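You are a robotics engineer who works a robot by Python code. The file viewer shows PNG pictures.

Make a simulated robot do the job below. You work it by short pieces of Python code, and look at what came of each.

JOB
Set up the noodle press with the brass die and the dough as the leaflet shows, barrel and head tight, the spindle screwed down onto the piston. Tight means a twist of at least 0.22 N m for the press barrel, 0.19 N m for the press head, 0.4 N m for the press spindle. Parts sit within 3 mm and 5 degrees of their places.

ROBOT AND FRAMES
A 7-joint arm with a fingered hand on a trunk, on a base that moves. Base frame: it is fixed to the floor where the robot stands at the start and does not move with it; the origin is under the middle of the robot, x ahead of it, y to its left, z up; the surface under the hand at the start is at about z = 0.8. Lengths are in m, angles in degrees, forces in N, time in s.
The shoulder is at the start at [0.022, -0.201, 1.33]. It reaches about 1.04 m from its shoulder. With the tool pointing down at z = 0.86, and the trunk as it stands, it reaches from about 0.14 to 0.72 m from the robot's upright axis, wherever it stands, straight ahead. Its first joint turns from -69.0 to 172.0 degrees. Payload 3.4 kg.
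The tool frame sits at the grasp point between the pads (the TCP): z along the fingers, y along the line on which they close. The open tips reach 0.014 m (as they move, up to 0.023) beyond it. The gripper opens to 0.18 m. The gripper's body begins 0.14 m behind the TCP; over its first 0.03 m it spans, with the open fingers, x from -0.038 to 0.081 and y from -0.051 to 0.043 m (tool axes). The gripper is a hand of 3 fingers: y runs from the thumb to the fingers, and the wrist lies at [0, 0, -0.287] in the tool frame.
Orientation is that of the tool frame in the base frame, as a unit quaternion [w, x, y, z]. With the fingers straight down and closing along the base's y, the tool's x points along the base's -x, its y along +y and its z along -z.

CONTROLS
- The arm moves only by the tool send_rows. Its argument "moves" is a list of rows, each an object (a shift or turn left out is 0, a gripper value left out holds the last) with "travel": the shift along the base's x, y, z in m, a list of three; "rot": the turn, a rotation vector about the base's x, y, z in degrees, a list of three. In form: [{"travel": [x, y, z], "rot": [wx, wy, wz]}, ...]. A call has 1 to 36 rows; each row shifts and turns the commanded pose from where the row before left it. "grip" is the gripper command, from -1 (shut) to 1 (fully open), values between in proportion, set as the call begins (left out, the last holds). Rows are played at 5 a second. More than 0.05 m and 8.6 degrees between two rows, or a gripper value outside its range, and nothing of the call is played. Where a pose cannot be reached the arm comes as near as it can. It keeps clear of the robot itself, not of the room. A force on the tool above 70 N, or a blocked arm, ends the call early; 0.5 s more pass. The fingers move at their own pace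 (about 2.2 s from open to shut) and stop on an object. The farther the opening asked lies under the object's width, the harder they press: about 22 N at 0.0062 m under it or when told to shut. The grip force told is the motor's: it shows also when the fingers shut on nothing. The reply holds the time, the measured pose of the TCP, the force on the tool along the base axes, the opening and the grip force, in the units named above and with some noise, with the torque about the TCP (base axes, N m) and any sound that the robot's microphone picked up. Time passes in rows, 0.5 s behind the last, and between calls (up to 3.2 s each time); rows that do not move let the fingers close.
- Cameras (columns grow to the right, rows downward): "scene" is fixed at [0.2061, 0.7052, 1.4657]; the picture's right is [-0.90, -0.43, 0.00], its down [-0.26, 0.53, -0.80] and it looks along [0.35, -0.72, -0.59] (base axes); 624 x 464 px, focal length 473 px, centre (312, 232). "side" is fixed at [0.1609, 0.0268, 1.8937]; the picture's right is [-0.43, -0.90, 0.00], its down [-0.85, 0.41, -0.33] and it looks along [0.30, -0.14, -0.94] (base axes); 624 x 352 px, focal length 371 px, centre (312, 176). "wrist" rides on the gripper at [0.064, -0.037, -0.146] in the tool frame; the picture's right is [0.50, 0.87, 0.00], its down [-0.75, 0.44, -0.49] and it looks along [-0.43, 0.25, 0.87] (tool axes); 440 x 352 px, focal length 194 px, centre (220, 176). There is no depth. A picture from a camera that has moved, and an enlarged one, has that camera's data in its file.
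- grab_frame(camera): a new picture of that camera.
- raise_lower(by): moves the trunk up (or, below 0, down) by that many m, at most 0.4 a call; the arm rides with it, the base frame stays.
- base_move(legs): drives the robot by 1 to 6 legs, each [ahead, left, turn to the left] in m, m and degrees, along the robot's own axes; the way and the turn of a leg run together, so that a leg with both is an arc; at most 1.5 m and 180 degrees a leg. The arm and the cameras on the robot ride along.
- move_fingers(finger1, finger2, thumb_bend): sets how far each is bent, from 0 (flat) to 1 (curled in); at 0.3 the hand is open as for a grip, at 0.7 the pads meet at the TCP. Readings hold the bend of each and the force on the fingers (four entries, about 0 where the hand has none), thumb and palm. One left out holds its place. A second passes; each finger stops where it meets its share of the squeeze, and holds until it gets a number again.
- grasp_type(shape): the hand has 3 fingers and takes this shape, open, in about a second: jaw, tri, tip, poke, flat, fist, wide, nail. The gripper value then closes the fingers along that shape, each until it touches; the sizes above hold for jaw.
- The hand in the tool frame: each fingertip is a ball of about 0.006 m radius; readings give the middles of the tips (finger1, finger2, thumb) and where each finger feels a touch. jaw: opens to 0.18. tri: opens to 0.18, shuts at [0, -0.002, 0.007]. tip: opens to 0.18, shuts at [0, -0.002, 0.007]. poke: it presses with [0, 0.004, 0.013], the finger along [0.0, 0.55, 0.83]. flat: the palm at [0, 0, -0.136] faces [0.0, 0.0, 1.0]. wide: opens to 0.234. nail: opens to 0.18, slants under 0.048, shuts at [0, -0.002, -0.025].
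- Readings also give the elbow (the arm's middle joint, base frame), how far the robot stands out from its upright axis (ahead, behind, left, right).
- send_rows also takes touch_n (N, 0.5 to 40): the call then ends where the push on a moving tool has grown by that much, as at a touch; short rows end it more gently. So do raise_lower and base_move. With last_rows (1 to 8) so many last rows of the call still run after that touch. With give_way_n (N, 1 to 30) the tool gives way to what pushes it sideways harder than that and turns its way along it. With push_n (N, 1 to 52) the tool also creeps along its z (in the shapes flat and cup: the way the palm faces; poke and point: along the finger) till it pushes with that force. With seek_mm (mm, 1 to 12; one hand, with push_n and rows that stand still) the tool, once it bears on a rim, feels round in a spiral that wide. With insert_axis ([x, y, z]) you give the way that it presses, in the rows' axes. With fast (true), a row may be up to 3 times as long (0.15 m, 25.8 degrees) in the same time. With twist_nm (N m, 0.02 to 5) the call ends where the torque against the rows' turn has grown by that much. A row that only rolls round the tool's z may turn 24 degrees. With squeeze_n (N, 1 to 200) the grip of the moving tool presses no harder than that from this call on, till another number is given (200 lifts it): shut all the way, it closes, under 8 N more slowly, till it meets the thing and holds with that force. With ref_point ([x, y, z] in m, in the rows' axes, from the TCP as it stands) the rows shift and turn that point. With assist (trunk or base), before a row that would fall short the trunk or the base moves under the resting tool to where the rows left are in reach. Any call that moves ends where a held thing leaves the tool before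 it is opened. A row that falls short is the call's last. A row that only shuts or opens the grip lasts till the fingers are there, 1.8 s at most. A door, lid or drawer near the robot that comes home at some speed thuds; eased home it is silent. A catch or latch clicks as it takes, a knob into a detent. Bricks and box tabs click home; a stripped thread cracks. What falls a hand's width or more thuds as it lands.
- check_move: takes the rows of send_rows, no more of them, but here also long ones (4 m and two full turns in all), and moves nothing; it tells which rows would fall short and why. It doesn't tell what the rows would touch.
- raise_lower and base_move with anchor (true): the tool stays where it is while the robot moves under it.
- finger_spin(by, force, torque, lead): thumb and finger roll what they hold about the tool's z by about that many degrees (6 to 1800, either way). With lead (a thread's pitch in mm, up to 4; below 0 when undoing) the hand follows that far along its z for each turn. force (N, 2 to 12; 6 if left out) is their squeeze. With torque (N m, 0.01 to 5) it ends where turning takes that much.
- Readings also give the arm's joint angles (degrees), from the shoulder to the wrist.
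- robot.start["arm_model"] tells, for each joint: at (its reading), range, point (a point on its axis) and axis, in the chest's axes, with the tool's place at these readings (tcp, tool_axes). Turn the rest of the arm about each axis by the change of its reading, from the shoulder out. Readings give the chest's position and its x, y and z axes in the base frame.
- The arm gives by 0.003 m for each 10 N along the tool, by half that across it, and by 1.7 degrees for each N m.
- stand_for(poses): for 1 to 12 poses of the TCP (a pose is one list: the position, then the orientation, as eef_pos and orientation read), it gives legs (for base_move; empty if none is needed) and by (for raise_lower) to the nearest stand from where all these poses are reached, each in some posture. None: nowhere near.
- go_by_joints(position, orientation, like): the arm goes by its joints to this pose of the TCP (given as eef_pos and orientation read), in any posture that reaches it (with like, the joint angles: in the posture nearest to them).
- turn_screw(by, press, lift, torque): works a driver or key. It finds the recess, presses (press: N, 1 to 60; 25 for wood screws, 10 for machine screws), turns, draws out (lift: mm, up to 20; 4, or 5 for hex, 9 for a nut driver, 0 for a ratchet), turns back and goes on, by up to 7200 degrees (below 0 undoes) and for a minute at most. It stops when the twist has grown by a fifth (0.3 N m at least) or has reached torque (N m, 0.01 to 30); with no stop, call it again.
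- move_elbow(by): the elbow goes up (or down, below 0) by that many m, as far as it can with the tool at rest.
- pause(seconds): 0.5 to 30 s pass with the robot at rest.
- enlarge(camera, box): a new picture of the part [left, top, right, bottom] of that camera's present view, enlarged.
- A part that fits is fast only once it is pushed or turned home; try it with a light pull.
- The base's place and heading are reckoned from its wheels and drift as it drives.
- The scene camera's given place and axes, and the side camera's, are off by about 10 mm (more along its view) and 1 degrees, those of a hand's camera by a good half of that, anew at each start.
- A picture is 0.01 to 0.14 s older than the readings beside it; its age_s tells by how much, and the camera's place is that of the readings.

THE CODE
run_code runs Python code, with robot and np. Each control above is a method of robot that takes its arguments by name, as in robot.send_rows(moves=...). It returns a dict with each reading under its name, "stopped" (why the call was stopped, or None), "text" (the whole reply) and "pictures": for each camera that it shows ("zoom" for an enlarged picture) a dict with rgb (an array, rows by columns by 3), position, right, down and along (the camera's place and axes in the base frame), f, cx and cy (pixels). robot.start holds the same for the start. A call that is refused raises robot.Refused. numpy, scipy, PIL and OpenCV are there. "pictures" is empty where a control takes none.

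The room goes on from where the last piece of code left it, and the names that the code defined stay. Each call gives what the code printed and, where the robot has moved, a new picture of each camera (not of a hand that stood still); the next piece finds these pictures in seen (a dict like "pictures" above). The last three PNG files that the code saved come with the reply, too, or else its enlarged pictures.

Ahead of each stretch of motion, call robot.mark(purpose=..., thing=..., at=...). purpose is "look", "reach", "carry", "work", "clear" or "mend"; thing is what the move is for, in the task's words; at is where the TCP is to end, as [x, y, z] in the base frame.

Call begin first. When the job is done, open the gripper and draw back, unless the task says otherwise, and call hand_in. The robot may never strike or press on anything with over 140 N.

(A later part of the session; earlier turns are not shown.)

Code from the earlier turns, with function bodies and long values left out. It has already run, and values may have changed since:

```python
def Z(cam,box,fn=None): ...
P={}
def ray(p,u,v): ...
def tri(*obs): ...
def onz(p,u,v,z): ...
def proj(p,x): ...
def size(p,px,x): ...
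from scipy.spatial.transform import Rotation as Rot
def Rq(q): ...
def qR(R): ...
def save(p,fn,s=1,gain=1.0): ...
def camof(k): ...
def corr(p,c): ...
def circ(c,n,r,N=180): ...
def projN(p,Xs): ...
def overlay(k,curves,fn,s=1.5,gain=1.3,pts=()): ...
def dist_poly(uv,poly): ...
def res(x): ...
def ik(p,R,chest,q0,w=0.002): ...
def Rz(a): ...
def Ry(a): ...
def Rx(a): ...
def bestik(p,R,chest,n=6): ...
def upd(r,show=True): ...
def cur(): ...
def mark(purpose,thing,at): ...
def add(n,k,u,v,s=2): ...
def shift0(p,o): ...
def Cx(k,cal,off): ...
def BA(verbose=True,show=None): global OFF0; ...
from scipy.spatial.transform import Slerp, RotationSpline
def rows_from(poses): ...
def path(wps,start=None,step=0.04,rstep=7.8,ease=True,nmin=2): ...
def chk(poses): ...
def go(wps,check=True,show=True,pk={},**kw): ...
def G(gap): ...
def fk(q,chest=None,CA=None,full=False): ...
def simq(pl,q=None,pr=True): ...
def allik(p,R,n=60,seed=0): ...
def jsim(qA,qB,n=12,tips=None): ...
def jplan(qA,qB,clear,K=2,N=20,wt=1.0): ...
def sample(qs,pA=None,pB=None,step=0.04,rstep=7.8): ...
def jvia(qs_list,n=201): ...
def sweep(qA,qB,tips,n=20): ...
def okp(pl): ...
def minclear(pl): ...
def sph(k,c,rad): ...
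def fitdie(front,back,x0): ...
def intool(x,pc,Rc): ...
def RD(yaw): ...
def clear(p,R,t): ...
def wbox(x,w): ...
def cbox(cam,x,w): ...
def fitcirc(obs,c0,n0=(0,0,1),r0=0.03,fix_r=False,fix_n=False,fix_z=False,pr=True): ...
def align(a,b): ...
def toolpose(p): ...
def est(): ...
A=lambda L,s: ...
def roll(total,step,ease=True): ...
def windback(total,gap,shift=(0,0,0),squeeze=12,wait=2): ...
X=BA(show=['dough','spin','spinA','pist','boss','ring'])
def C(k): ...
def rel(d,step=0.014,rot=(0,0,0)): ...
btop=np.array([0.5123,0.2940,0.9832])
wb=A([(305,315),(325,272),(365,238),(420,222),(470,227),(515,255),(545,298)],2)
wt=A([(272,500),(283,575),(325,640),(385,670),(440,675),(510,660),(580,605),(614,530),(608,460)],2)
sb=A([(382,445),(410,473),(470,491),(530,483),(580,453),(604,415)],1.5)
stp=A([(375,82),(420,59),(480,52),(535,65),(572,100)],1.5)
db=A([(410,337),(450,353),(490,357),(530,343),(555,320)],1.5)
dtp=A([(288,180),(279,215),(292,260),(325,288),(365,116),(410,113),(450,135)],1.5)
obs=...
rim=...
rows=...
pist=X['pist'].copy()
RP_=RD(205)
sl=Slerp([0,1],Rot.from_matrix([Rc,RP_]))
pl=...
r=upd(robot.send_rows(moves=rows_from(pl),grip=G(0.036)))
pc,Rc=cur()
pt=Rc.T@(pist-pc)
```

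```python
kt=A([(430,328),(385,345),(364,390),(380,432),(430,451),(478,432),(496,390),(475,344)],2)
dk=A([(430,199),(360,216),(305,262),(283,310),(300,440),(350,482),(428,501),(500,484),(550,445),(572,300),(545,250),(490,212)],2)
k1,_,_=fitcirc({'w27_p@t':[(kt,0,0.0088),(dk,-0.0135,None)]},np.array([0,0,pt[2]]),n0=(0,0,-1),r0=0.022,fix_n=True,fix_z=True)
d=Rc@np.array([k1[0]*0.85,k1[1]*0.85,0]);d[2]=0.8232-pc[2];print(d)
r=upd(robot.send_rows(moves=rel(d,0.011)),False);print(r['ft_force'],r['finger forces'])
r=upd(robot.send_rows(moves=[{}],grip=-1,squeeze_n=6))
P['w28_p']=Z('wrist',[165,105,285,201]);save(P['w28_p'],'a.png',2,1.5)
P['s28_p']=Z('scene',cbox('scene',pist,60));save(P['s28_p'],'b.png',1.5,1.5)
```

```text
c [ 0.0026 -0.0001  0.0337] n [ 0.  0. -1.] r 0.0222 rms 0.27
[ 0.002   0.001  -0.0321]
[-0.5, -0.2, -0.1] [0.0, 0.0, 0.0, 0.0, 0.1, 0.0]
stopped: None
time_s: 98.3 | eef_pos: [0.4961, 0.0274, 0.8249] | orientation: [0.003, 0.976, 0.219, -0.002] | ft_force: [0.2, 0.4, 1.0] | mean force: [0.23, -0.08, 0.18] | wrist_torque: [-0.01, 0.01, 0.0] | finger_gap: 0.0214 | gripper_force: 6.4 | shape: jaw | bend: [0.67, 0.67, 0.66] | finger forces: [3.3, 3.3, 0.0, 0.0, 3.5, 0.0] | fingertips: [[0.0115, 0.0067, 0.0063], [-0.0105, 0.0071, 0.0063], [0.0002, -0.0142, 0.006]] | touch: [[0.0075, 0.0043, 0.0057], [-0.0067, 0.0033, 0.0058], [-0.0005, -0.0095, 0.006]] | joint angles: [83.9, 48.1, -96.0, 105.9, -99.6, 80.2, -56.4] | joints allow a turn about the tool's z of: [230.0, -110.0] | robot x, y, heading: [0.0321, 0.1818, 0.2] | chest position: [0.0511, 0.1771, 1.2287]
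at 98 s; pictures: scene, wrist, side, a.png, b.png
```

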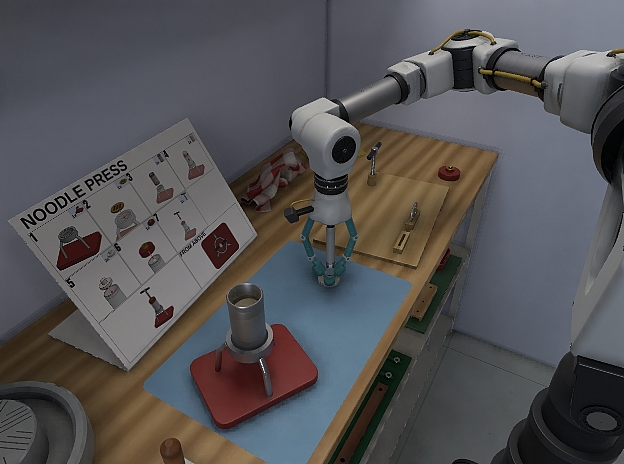

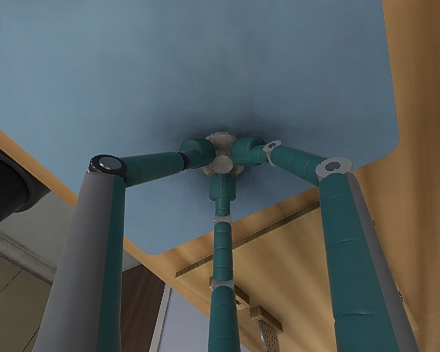

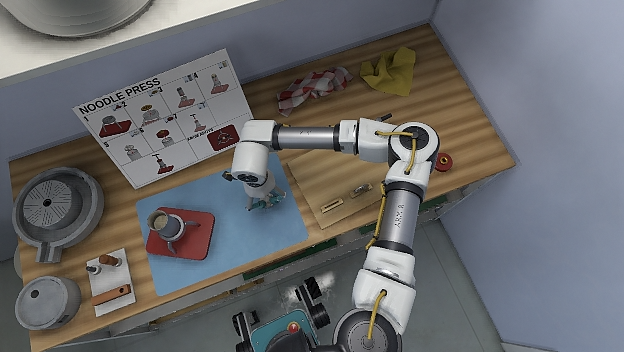

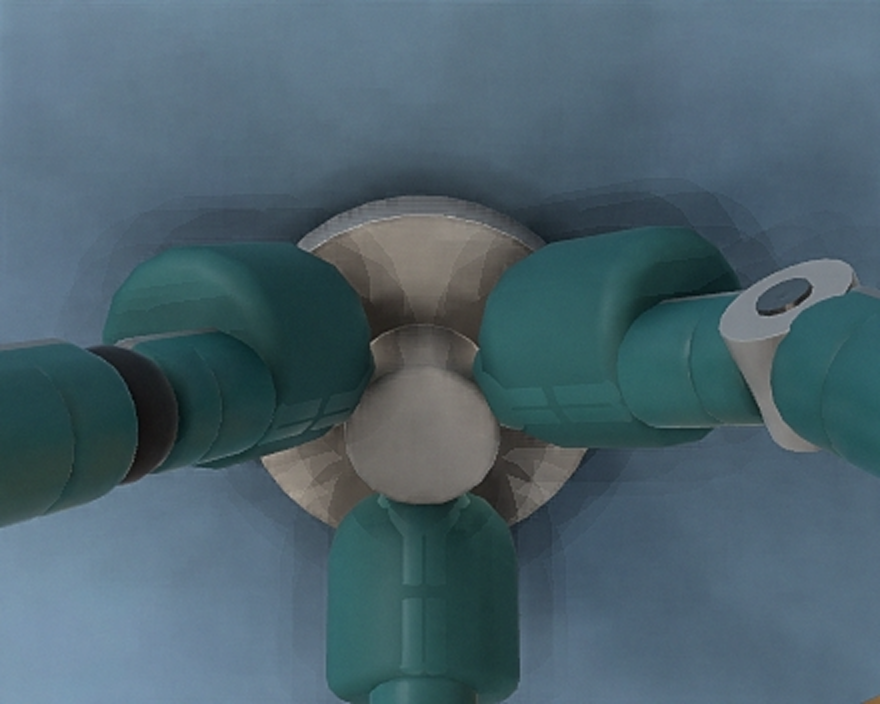

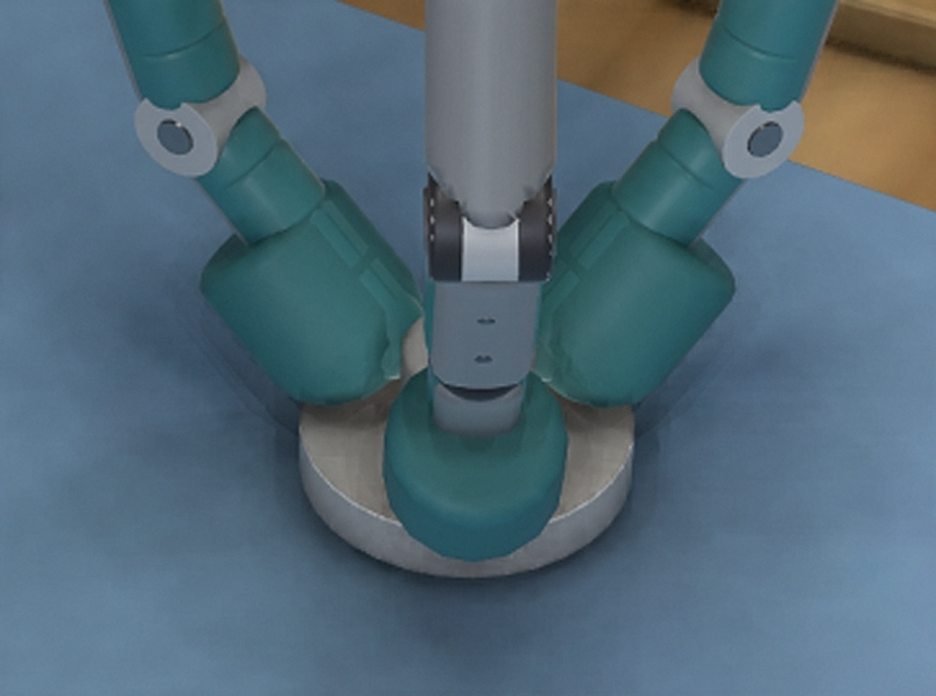

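```python
pc,Rc=cur();RS=RD(212)
tg=btop+[0,0,0.025+0.011]
mark('carry','piston',btop+[0,0,0.008])
sl=Slerp([0,1],Rot.from_matrix([Rc,RS]))
pl=path([(pc+[0,0.002,0.03],Rc),([0.503,0.12,0.985],sl(0.5).as_matrix()),(tg+[-0.003,-0.055,0.016],sl(0.95).as_matrix()),(tg,RS)],step=0.032);print(len(pl),okp(pl))
r=upd(robot.send_rows(moves=rows_from(pl)))
pc,Rc=cur();print(pc-tg,Rot.from_matrix(Rc@RS.T).as_rotvec(degrees=True))
P['w29_p']=Z('wrist',[165,100,285,196]);save(P['w29_p'],'a.png',2,1.3)
P['s29_p']=Z('scene',cbox('scene',btop+[0,0,0.015],80));save(P['s29_p'],'b.png',1.5,1.5)
P['d29_p']=Z('side',cbox('side',btop+[0,0,0.01],70));save(P['d29_p'],'c.png',1.5,1.3)
```

```text
15 (True, 'every row is in reach')
stopped: None
time_s: 101.6 | eef_pos: [0.5159, 0.2934, 1.0187] | orientation: [-0.002, 0.962, 0.274, 0.002] | ft_force: [-0.1, 0.0, -0.3] | wrist_torque: [0.0, 0.01, 0.01] | finger_gap: 0.0211 | gripper_force: 6.2 | shape: jaw | bend: [0.67, 0.67, 0.65] | finger forces: [3.4, 3.5, 0.0, 0.1, 3.7, 0.0] | fingertips: [[0.0115, 0.0067, 0.0063], [-0.0105, 0.0071, 0.0063], [0.0001, -0.0129, 0.0066]] | touch: [[0.008, 0.0032, 0.0061], [-0.0069, 0.0041, 0.0058], [0.0002, -0.0098, 0.0061]] | joint angles: [99.9, 10.5, -87.4, 84.7, -83.5, 94.3, -47.3] | joints allow a turn about the tool's z of: [220.0, -120.0] | robot x, y, heading: [0.0322, 0.1818, 0.2] | chest position: [0.0522, 0.1804, 1.2268]
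[ 0.0036 -0.0006 -0.0005] [ 0.2834 -0.1571 -0.2036]
at 102 s; pictures: scene, wrist, side, a.png, b.png, c.png
```

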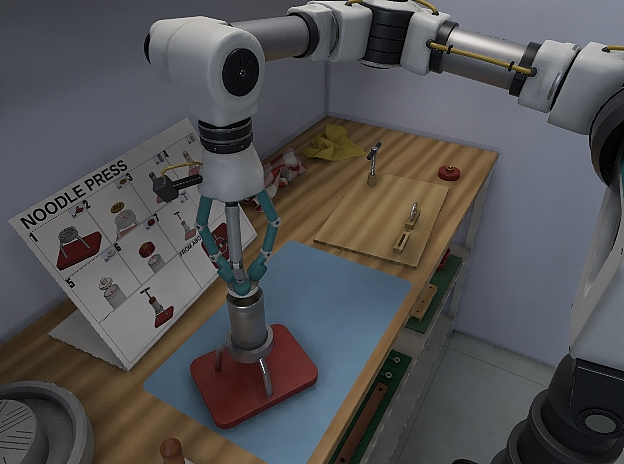

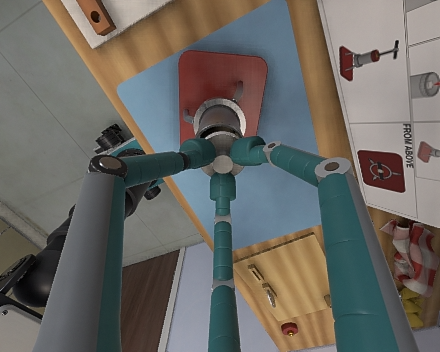

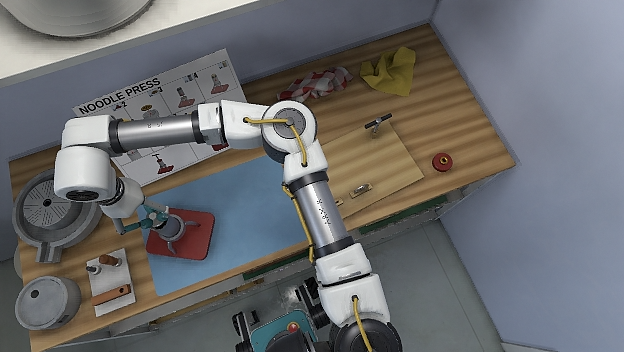

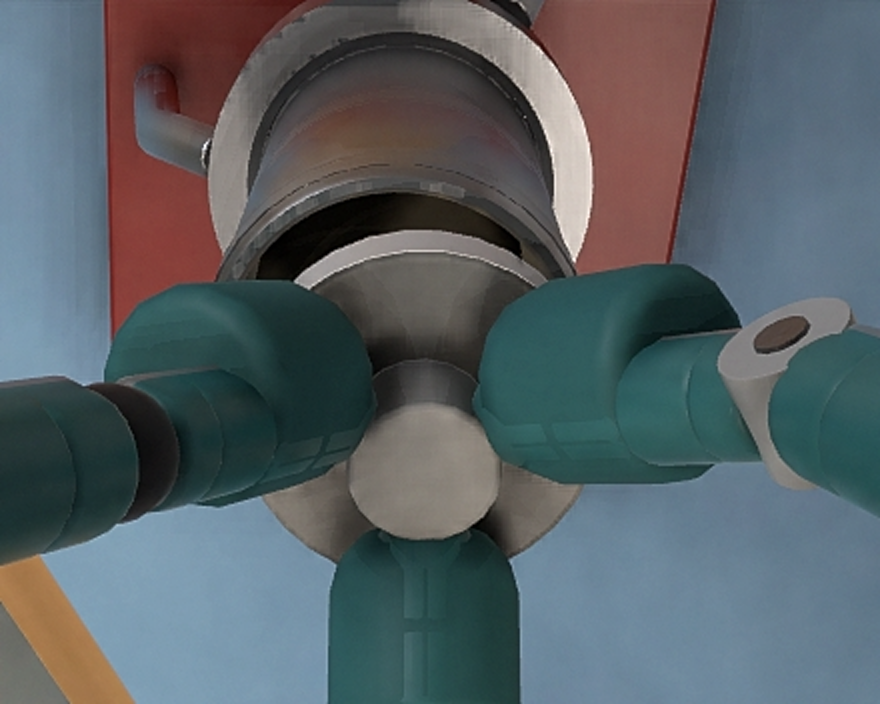

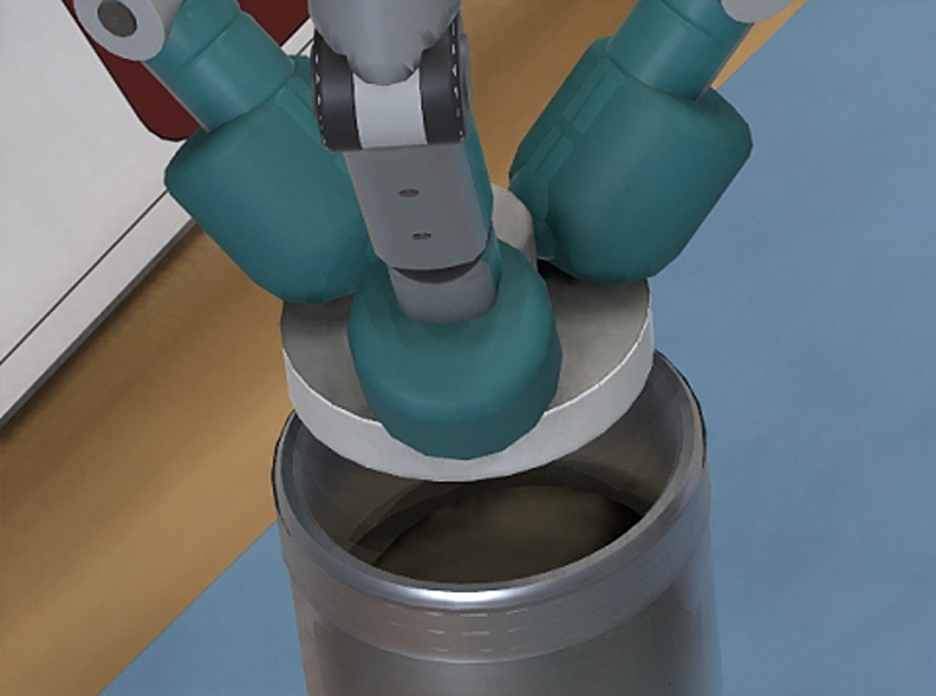

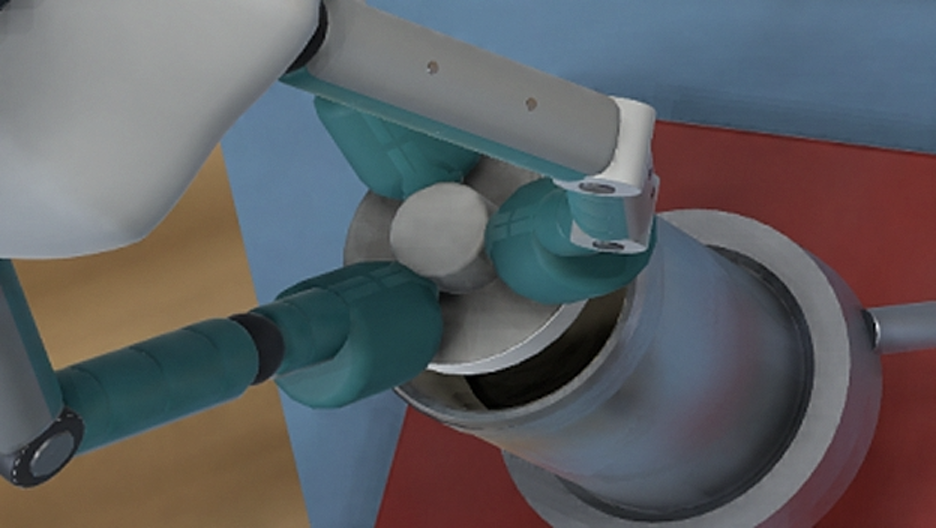

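```python
obs={'w29_p':[(A([(298,276),(350,243),(420,229),(485,242),(545,280)],2),0,0.022),(A([(315,288),(365,260),(425,250),(480,259),(530,285),(268,492),(295,532),(335,562),(515,560),(555,528),(578,490)],2),0.008,0.022),(A([(425,402),(372,422),(350,472),(372,520),(425,539),(478,520),(501,472),(478,422)],2),0.0212,0.0087)],
's29_p':[(A([(294,405),(325,447),(390,475),(450,481),(530,470),(600,435),(645,388),(655,355)],1.5),0,0.022),(A([(281,320),(290,365),(325,402),(378,422),(560,405),(620,370),(650,325),(648,285)],1.5),0.008,0.022)],
'd29_p':[(A([(432,372),(470,376),(520,364),(560,338),(585,305)],1.5),0,0.022),(A([(440,363),(490,358),(530,338),(560,308),(345,250),(350,220),(366,192)],1.5),0.008,0.022),(A([(445,183),(405,200),(390,235),(402,265),(435,277),(470,262),(480,200)],1.5),0.0212,0.0087)]}
rim={'w29_p':A([(255,268),(285,230),(340,202),(400,193),(460,200),(515,230),(555,275)],2),
's29_p':A([(302,425),(290,480),(310,535),(370,578),(460,592),(560,577),(640,530),(687,465),(690,420),(660,370)],1.5),
'd29_p':A([(410,390),(450,410),(500,415),(560,398),(610,355),(635,295)],1.5)}
for ks in (['w29_p'],['s29_p','d29_p'],list(obs)):
    print(ks);cb,nb,_=fitcirc({k:obs[k] for k in ks},btop+[0,0,0.011])
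    cr,_,_=fitcirc({k:rim[k] for k in ks},btop,r0=0.024,fix_n=True,fix_r=True,fix_z=len(ks)==1);print('  offset',cb-cr)
```

```text
['w29_p']
c [0.5139 0.2935 0.9951] n [ 0.0066 -0.0031  1.    ] r 0.03 rms 0.24
c [0.5114 0.2943 0.9832] n [0. 0. 1.] r 0.024 rms 0.17
  offset [ 0.0024 -0.0008  0.0119]
['s29_p', 'd29_p']
c [0.5145 0.2922 0.9952] n [ 0.02   -0.0612  0.9979] r 0.03 rms 0.16
c [0.5123 0.2934 0.9823] n [0. 0. 1.] r 0.024 rms 0.28
  offset [ 0.0023 -0.0012  0.0129]
['w29_p', 's29_p', 'd29_p']
c [0.5139 0.2935 0.9953] n [ 0.026  -0.03    0.9992] r 0.03 rms 0.51
c [0.5117 0.2941 0.983 ] n [0. 0. 1.] r 0.024 rms 0.32
  offset [ 0.0022 -0.0006  0.0123]
at 102 s; pictures: none, as the robot has not moved
```

```python
rows=[{'travel':[-0.0013,0.0005,-0.003]},{'travel':[-0.001,0.0004,-0.004]}]+[{'travel':[0,0,-0.003]}]*6+[{'travel':[0,0,-0.002]}]
r=upd(robot.send_rows(moves=rows,touch_n=3.5))
P['s30_p']=Z('scene',cbox('scene',btop+[0,0,0.005],80));save(P['s30_p'],'b.png',1.5,1.5)
if r['stopped'] is None:
    mark('clear','piston',cur()[0])
    r=upd(robot.send_rows(moves=[{}],grip=G(0.027)))
    P['w31_p']=Z('wrist',[165,110,285,206]);save(P['w31_p'],'a.png',2,1.6)
    P['s31_p']=Z('scene',cbox('scene',btop+[0,0,0.005],80));save(P['s31_p'],'c.png',1.5,1.7)
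```

```text
stopped: None
time_s: 103.8 | eef_pos: [0.511, 0.2942, 0.991] | orientation: [0.0, 0.961, 0.275, 0.0] | ft_force: [-0.7, 0.1, -0.2] | wrist_torque: [0.03, -0.02, 0.02] | finger_gap: 0.0211 | gripper_force: 5.8 | shape: jaw | bend: [0.67, 0.68, 0.65] | finger forces: [3.8, 3.6, 0.0, 0.0, 4.0, 0.0] | fingertips: [[0.0123, 0.0053, 0.006], [-0.0106, 0.0059, 0.0059], [0.0002, -0.0139, 0.0053]] | touch: [[0.0084, 0.0038, 0.0064], [-0.0064, 0.0032, 0.0061], [-0.0005, -0.0098, 0.0062]] | joint angles: [97.9, 10.4, -88.8, 85.5, -85.2, 92.6, -46.6] | joints allow a turn about the tool's z of: [220.0, -120.0] | robot x, y, heading: [0.0321, 0.1818, 0.2] | chest position: [0.0522, 0.1801, 1.2268]
stopped: None
time_s: 104.9 | eef_pos: [0.511, 0.2945, 0.9913] | orientation: [-0.001, 0.961, 0.275, -0.001] | ft_force: [1.2, 0.4, 0.6] | mean force: [0.16, 0.61, 0.4] | wrist_torque: [0.05, 0.02, 0.0] | finger_gap: 0.0249 | gripper_force: 0.0 | shape: jaw | bend: [0.66, 0.67, 0.65] | finger forces: [0.2, 1.1, 0.1, 0.0, 0.0, 0.1] | fingertips: [[0.0143, 0.0068, 0.0056], [-0.0116, 0.0068, 0.0048], [0.0002, -0.0167, 0.0059]] | touch: [-, [-0.018, 0.0129, 0.007], -] | joint angles: [97.9, 10.4, -88.7, 85.5, -85.2, 92.6, -46.6] | joints allow a turn about the tool's z of: [220.0, -120.0] | robot x, y, heading: [0.0322, 0.1818, 0.2] | chest position: [0.0521, 0.1803, 1.2268]
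at 105 s; pictures: scene, wrist, side, b.png, a.png, c.png
```

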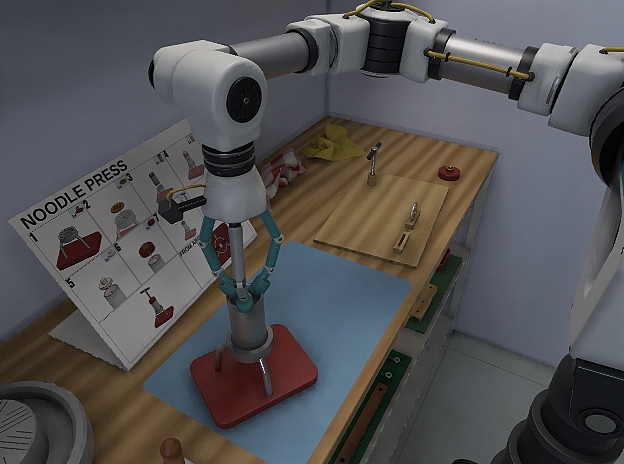

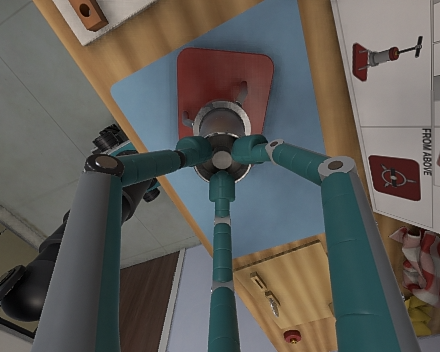

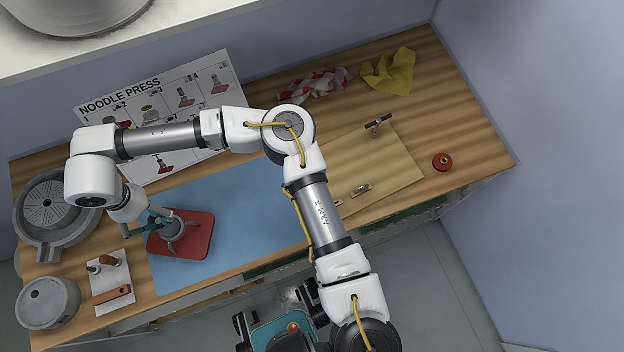

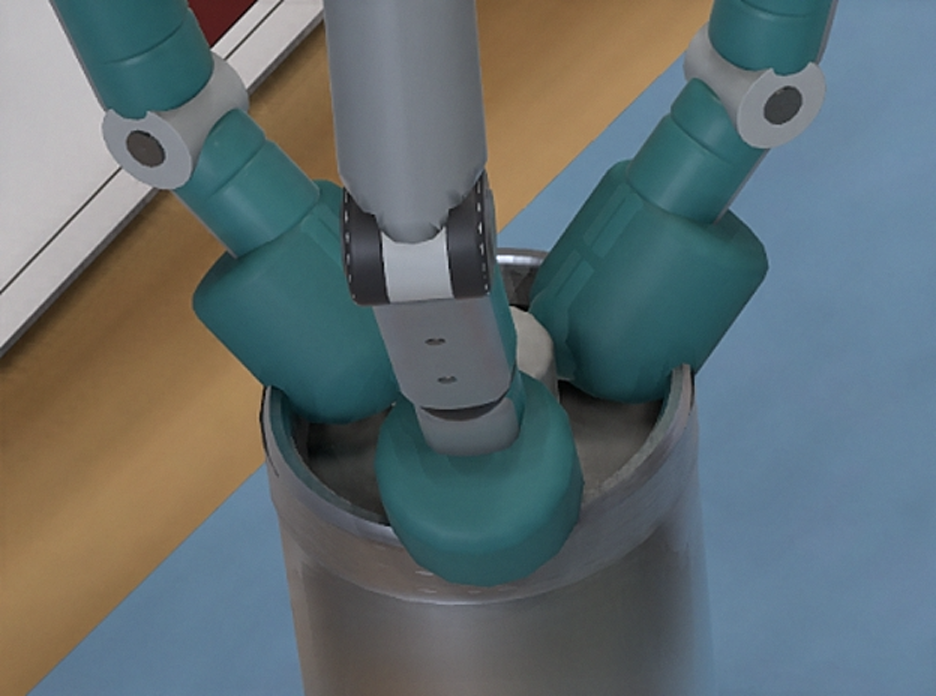

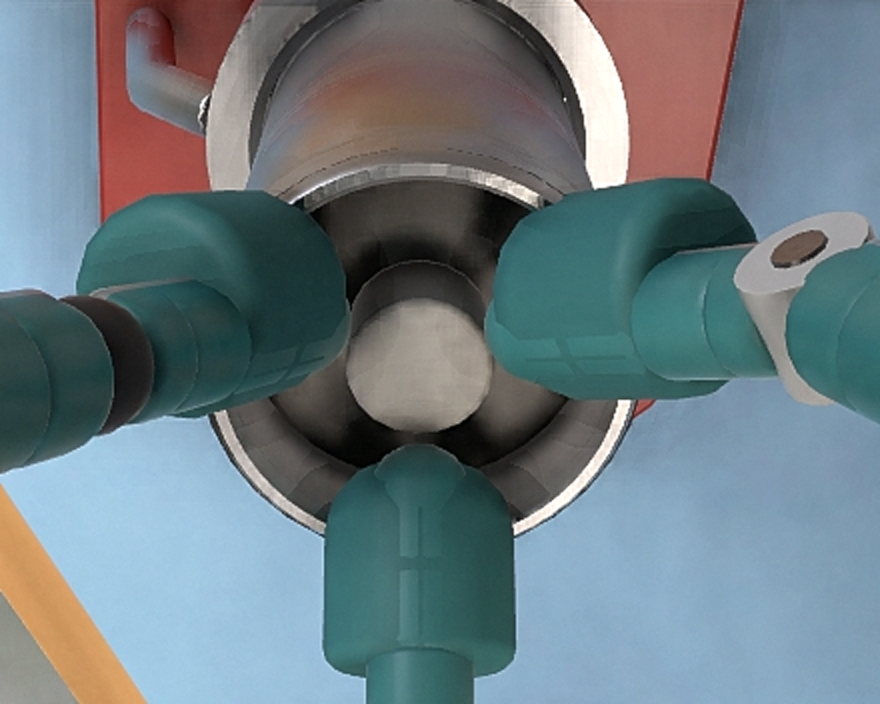

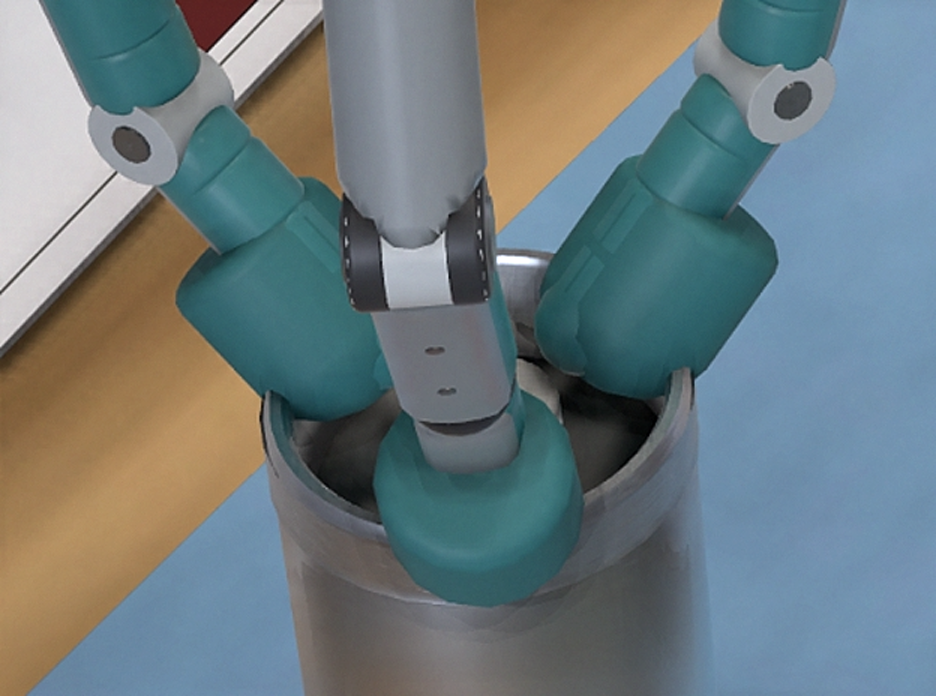

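```python
head=np.array([0.3741,-0.5203,0.8155]);pc,Rc=cur();RH=RD(218)
mark('clear','piston',pc+[0,0,0.02])
r=upd(robot.send_rows(moves=[{'travel':[0,0,0.006]},{'travel':[0,0,0.012]}]),False)
pc,Rc=cur()
sl=Slerp([0,1],Rot.from_matrix([Rc,RH]))
mark('reach','press head',head)
pl=path([([0.505,0.22,1.025],sl(0.1).as_matrix()),([0.44,-0.15,0.98],sl(0.55).as_matrix()),(head+[0.004,0.035,0.075],RH),(head+[0,0,0.045],RH)],step=0.047);print(len(pl),okp(pl+[(head,RH)]))
r=upd(robot.send_rows(moves=rows_from(pl),grip=G(0.084)))
pc,Rc=cur()
P['w32_h']=Z('wrist',[155,85,295,197])
ht=Rc.T@(head-pc);print(ht)
overlay('w32_h@t',[circ([0,0,ht[2]],[0,0,1],0.030),circ([0,0,ht[2]-0.011],[0,0,1],0.012)],'a.png',2,1.2)
P['s32_p']=Z('scene',cbox('scene',btop+[0,0,-0.005],70));save(P['s32_p'],'b.png',1.5,1.7)
P['d32_p']=Z('side',cbox('side',btop+[0,0,-0.005],60));save(P['d32_p'],'c.png',1.5,1.5)
```

```text
21 (True, 'every row is in reach')
stopped: None
time_s: 111.3 | eef_pos: [0.3749, -0.5211, 0.8602] | orientation: [-0.003, 0.946, 0.324, 0.003] | ft_force: [-0.4, 0.1, -0.2] | wrist_torque: [0.01, 0.02, 0.01] | finger_gap: 0.0836 | gripper_force: 0.0 | shape: jaw | bend: [0.51, 0.51, 0.51] | finger forces: [0.0, 0.0, 0.0, 0.1, 0.0, 0.1] | fingertips: [[0.0419, 0.0232, 0.0072], [-0.042, 0.0242, 0.0066], [0.0002, -0.0484, 0.0065]] | joint angles: [82.8, 98.5, -93.6, 74.8, -85.0, 77.2, -152.1] | joints allow a turn about the tool's z of: [320.0, -20.0] | robot x, y, heading: [0.0322, 0.1818, 0.2] | chest position: [0.0485, 0.1741, 1.2253]
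[-0.0005 -0.001   0.0447]
at 111 s; pictures: scene, wrist, side, a.png, b.png, c.png
```

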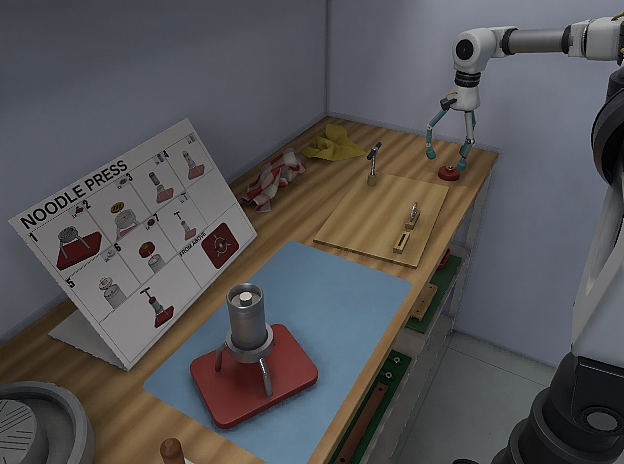

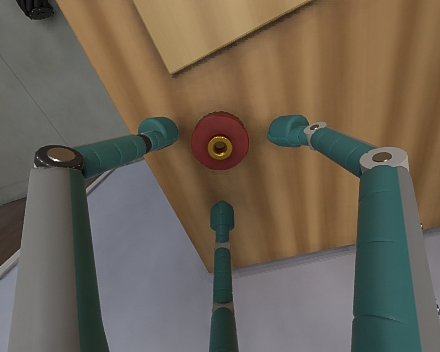

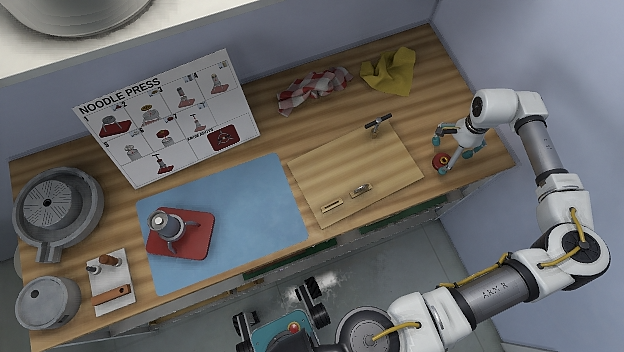

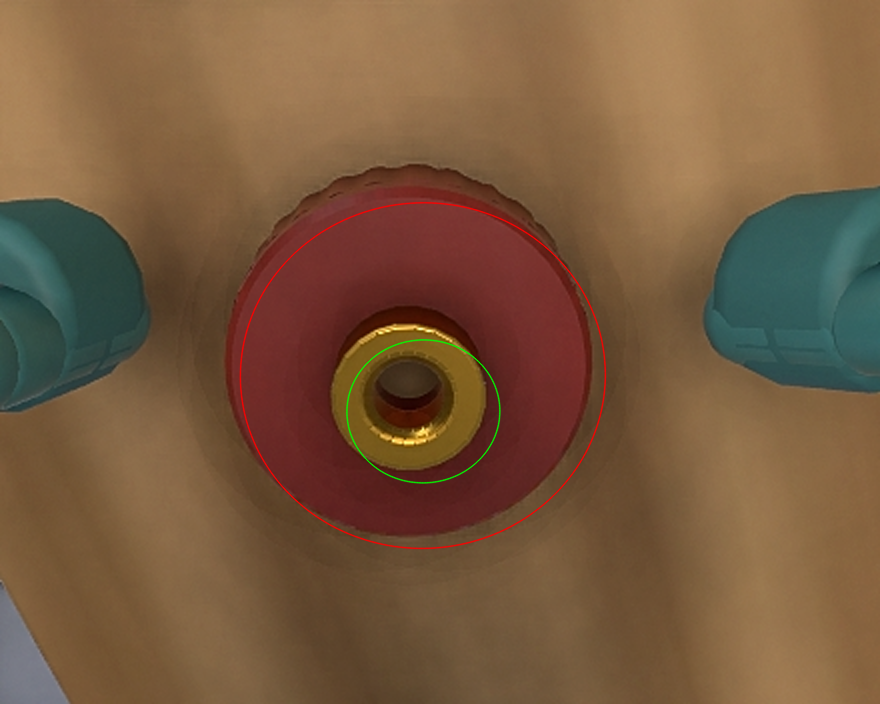

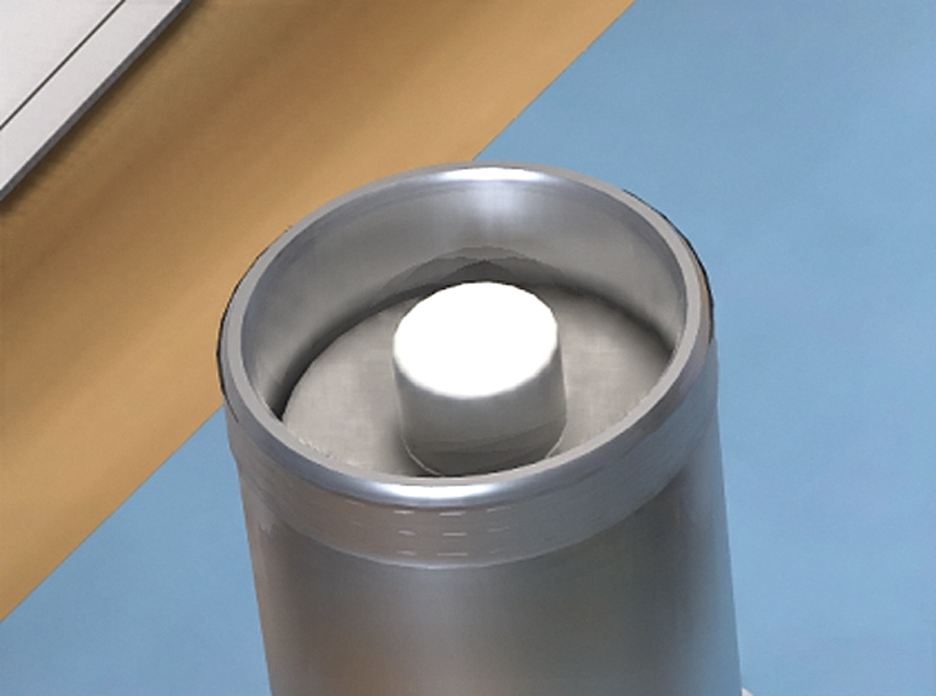

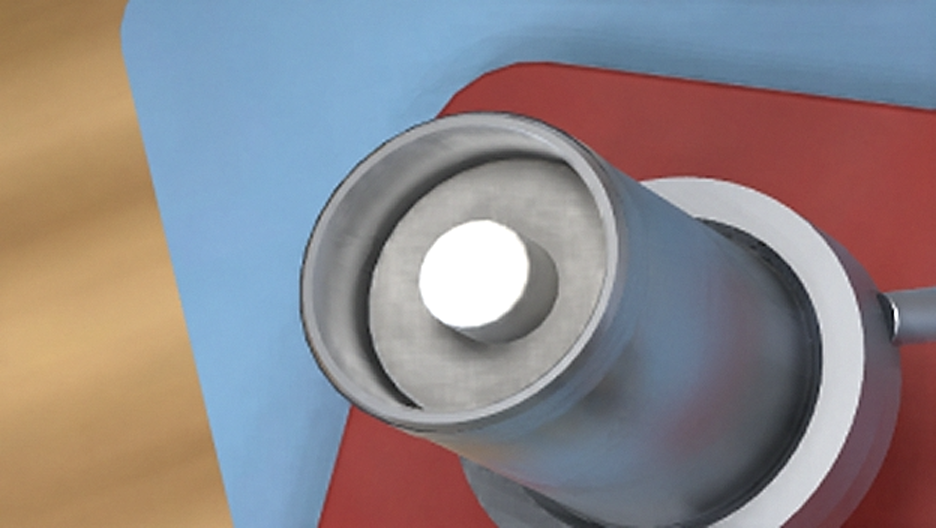

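```python
print('knob top',tri((C('s32_p'),476/1.5,339/1.5),(C('d32_p'),475/1.5,274/1.5)))
hb=A([(409,324),(355,345),(331,397),(352,448),(409,470),(465,448),(486,397),(463,345)],2)
ho=A([(409,185),(320,208),(255,265),(226,360),(250,450),(320,513),(409,536),(500,512),(568,447),(591,360),(565,268),(500,208)],2)
h1,_,_=fitcirc({'w32_h@t':[(hb,0.012,0.0122),(ho,0,None)]},np.array([0,0,ht[2]+0.001]),n0=(0,0,-1),r0=0.0305,fix_n=True,fix_z=True)
P['s32_h']=Z('scene',cbox('scene',head+[0,0,0.02],80));P['d32_h']=Z('side',cbox('side',head+[0,0,0.02],80))
tw=[pc+Rc@t for t in r['fingertips']];hw=pc+Rc@h1;print(hw)
cw=[circ(hw,[0,0,1],0.0305),circ(hw-[0,0,0.0145],[0,0,1],0.0305)]
overlay('s32_h',cw+[sph('s32_h',t,0.006) for t in tw],'a.png',1.5,1.5);overlay('d32_h',cw+[sph('d32_h',t,0.006) for t in tw],'b.png',1.5,1.3)
```

```text
knob top (array([0.5118, 0.2928, 0.9803]), [0.0004, 0.0004])
c [ 0.0008 -0.0031  0.0457] n [ 0.  0. -1.] r 0.0301 rms 0.11
[ 0.3738 -0.5178  0.8145]
at 111 s; pictures: a.png, b.png
```

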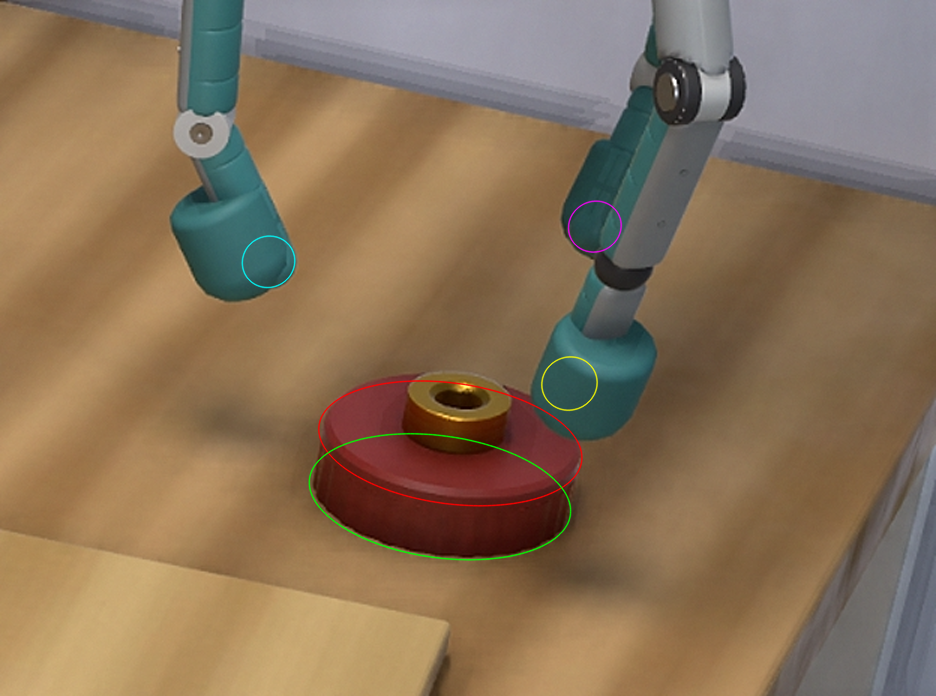

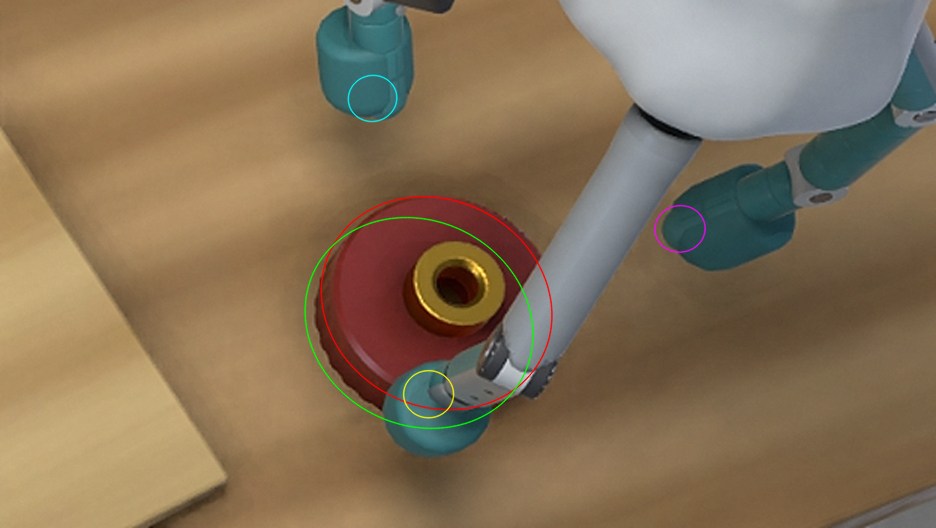

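```python
r=upd(robot.send_rows(moves=rel([-0.001,0.0026,-0.0443],0.013,rot=(-0.25,0.2,0)),grip=G(0.076)),False);print(r['eef_pos'],r['ft_force'],r['finger forces'])
r=upd(robot.send_rows(moves=[{}],grip=-1,squeeze_n=10))
P['w33_h']=Z('wrist',[155,105,295,217]);save(P['w33_h'],'a.png',2,1.3)
P['s33_h']=Z('scene',cbox('scene',head+[0,0,0.005],70));save(P['s33_h'],'b.png',1.5,1.5)
```

```text
[0.3752, -0.5195, 0.8152] [-0.6, 0.0, 0.0] [0.0, 0.0, 0.0, 0.0, 0.1, 0.1]
stopped: None
time_s: 114.1 | eef_pos: [0.3749, -0.5195, 0.8151] | orientation: [0.001, 0.946, 0.323, -0.003] | ft_force: [0.7, 0.3, -0.4] | mean force: [-0.24, 0.16, -0.06] | wrist_torque: [0.02, 0.02, 0.02] | finger_gap: 0.0554 | gripper_force: 10.3 | shape: jaw | bend: [0.57, 0.58, 0.58] | finger forces: [8.9, 8.1, 0.0, 0.0, 9.6, 0.0] | fingertips: [[0.0302, 0.0182, 0.0065], [-0.0277, 0.0173, 0.0068], [-0.0003, -0.0329, 0.0067]] | touch: [[0.0266, 0.016, 0.0075], [-0.025, 0.0157, 0.0074], [-0.0004, -0.03, 0.0067]] | joint angles: [79.2, 96.8, -97.5, 74.0, -83.2, 70.3, -151.7] | joints allow a turn about the tool's z of: [320.0, -10.0] | robot x, y, heading: [0.0322, 0.1818, 0.2] | chest position: [0.0485, 0.174, 1.2253]
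at 114 s; pictures: scene, wrist, side, a.png, b.png
```

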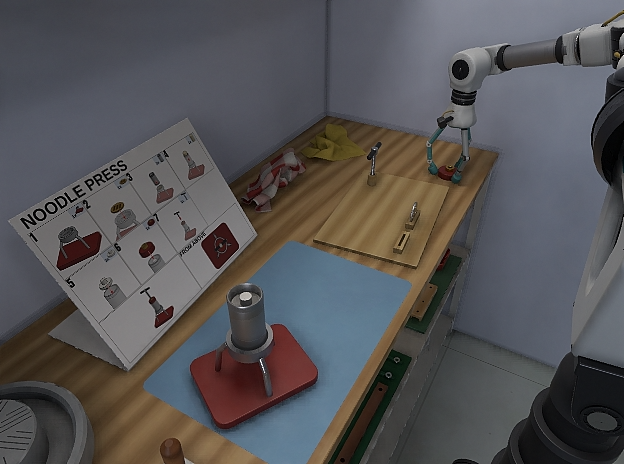

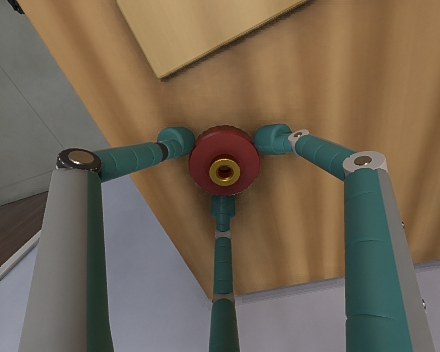

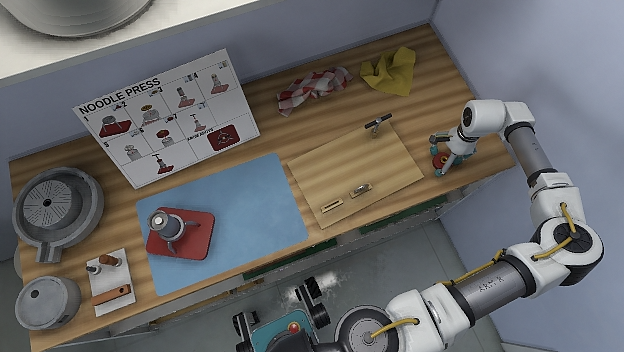

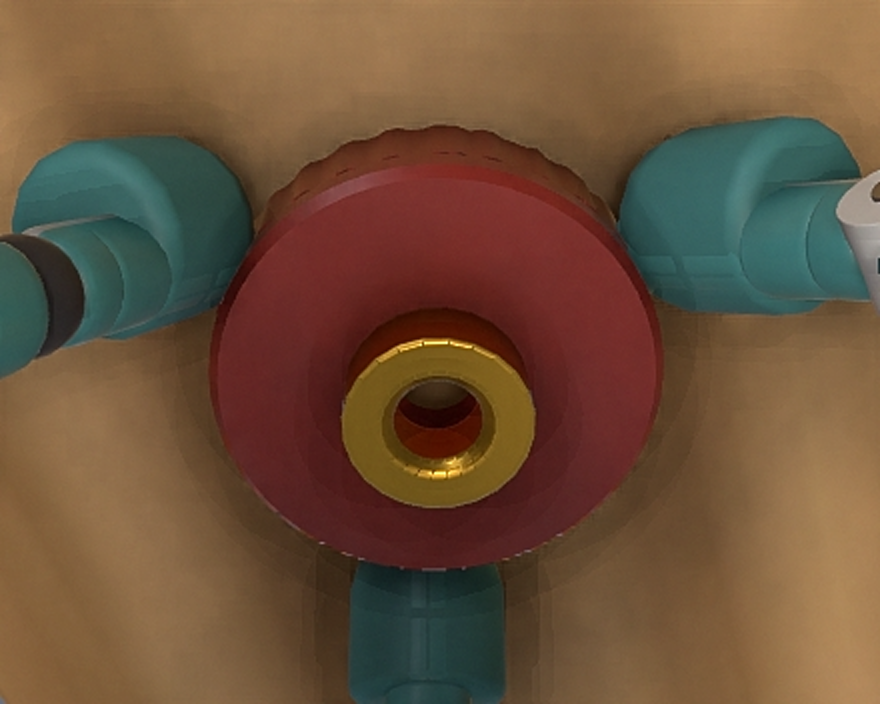

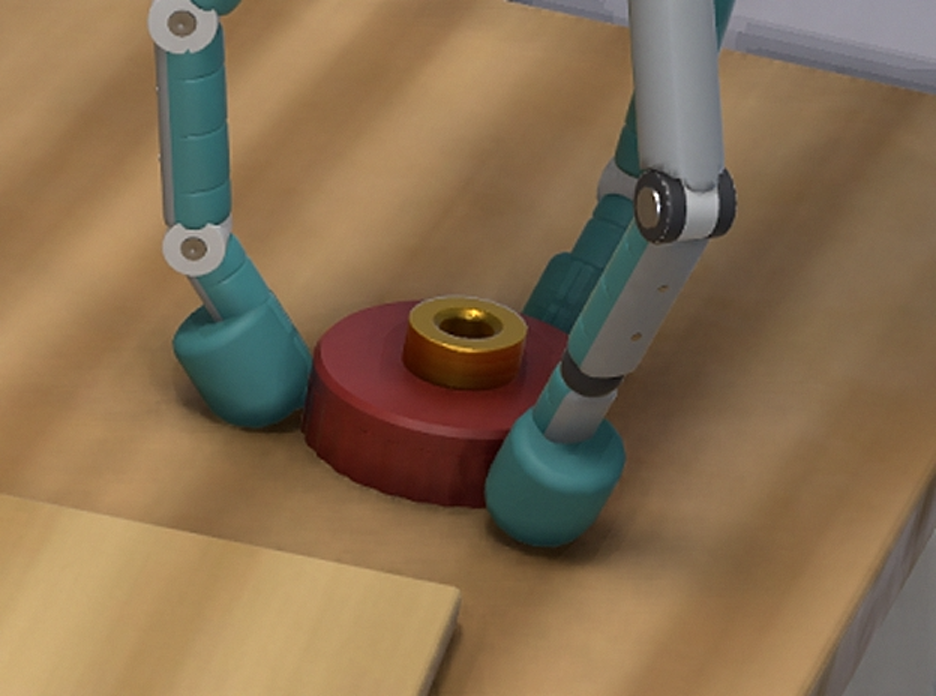

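```python
pc,Rc=cur();RS=RD(328);hT=np.array([0.0012,0.0005,0.015])
tg=btop+[0,0,0.012]-RS@hT
mark('carry','press head',tg-[0,0,0.014])
sl=Slerp([0,1],Rot.from_matrix([Rc,RS]))
pl=path([(pc+[0,0.003,0.035],Rc),([0.40,-0.36,0.935],sl(0.2).as_matrix()),([0.465,-0.02,1.005],sl(0.62).as_matrix()),(tg+[-0.005,-0.06,0.014],sl(0.95).as_matrix()),(tg,RS)],step=0.044);print(len(pl),okp(pl))
r=upd(robot.send_rows(moves=rows_from(pl)))
pc,Rc=cur();print(pc-tg,Rot.from_matrix(Rc@RS.T).as_rotvec(degrees=True))
P['w34_h']=Z('wrist',[160,95,290,199]);save(P['w34_h'],'a.png',2,1.3)
P['s34_h']=Z('scene',cbox('scene',btop+[0,0,0.012],90));save(P['s34_h'],'b.png',1.5,1.5)
P['d34_h']=Z('side',cbox('side',btop+[0,0,0.01],75));save(P['d34_h'],'c.png',1.5,1.3)
```

```text
23 (True, 'every row is in reach')
stopped: None
time_s: 120.0 | eef_pos: [0.5126, 0.2928, 1.0095] | orientation: [0.0, 0.271, 0.962, 0.001] | ft_force: [0.2, -0.2, -0.8] | wrist_torque: [0.01, -0.06, 0.0] | finger_gap: 0.055 | gripper_force: 9.7 | shape: jaw | bend: [0.57, 0.58, 0.58] | finger forces: [10.4, 9.1, 0.1, 0.0, 8.0, 0.1] | fingertips: [[0.0302, 0.0182, 0.0065], [-0.0273, 0.0177, 0.0068], [-0.0001, -0.0322, 0.0072]] | touch: [[0.0268, 0.0177, 0.007], [-0.0251, 0.0161, 0.0073], [0.0004, -0.0282, 0.0066]] | joint angles: [95.0, 10.0, -81.9, 85.2, -88.7, 98.5, -163.1] | joints allow a turn about the tool's z of: [330.0, 0.0] | robot x, y, heading: [0.0322, 0.1818, 0.2] | chest position: [0.0526, 0.1811, 1.2262]
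[-0.0005 -0.0001 -0.0007] [ 0.1102 -0.0316  0.5344]
at 120 s; pictures: scene, wrist, side, a.png, b.png, c.png
```

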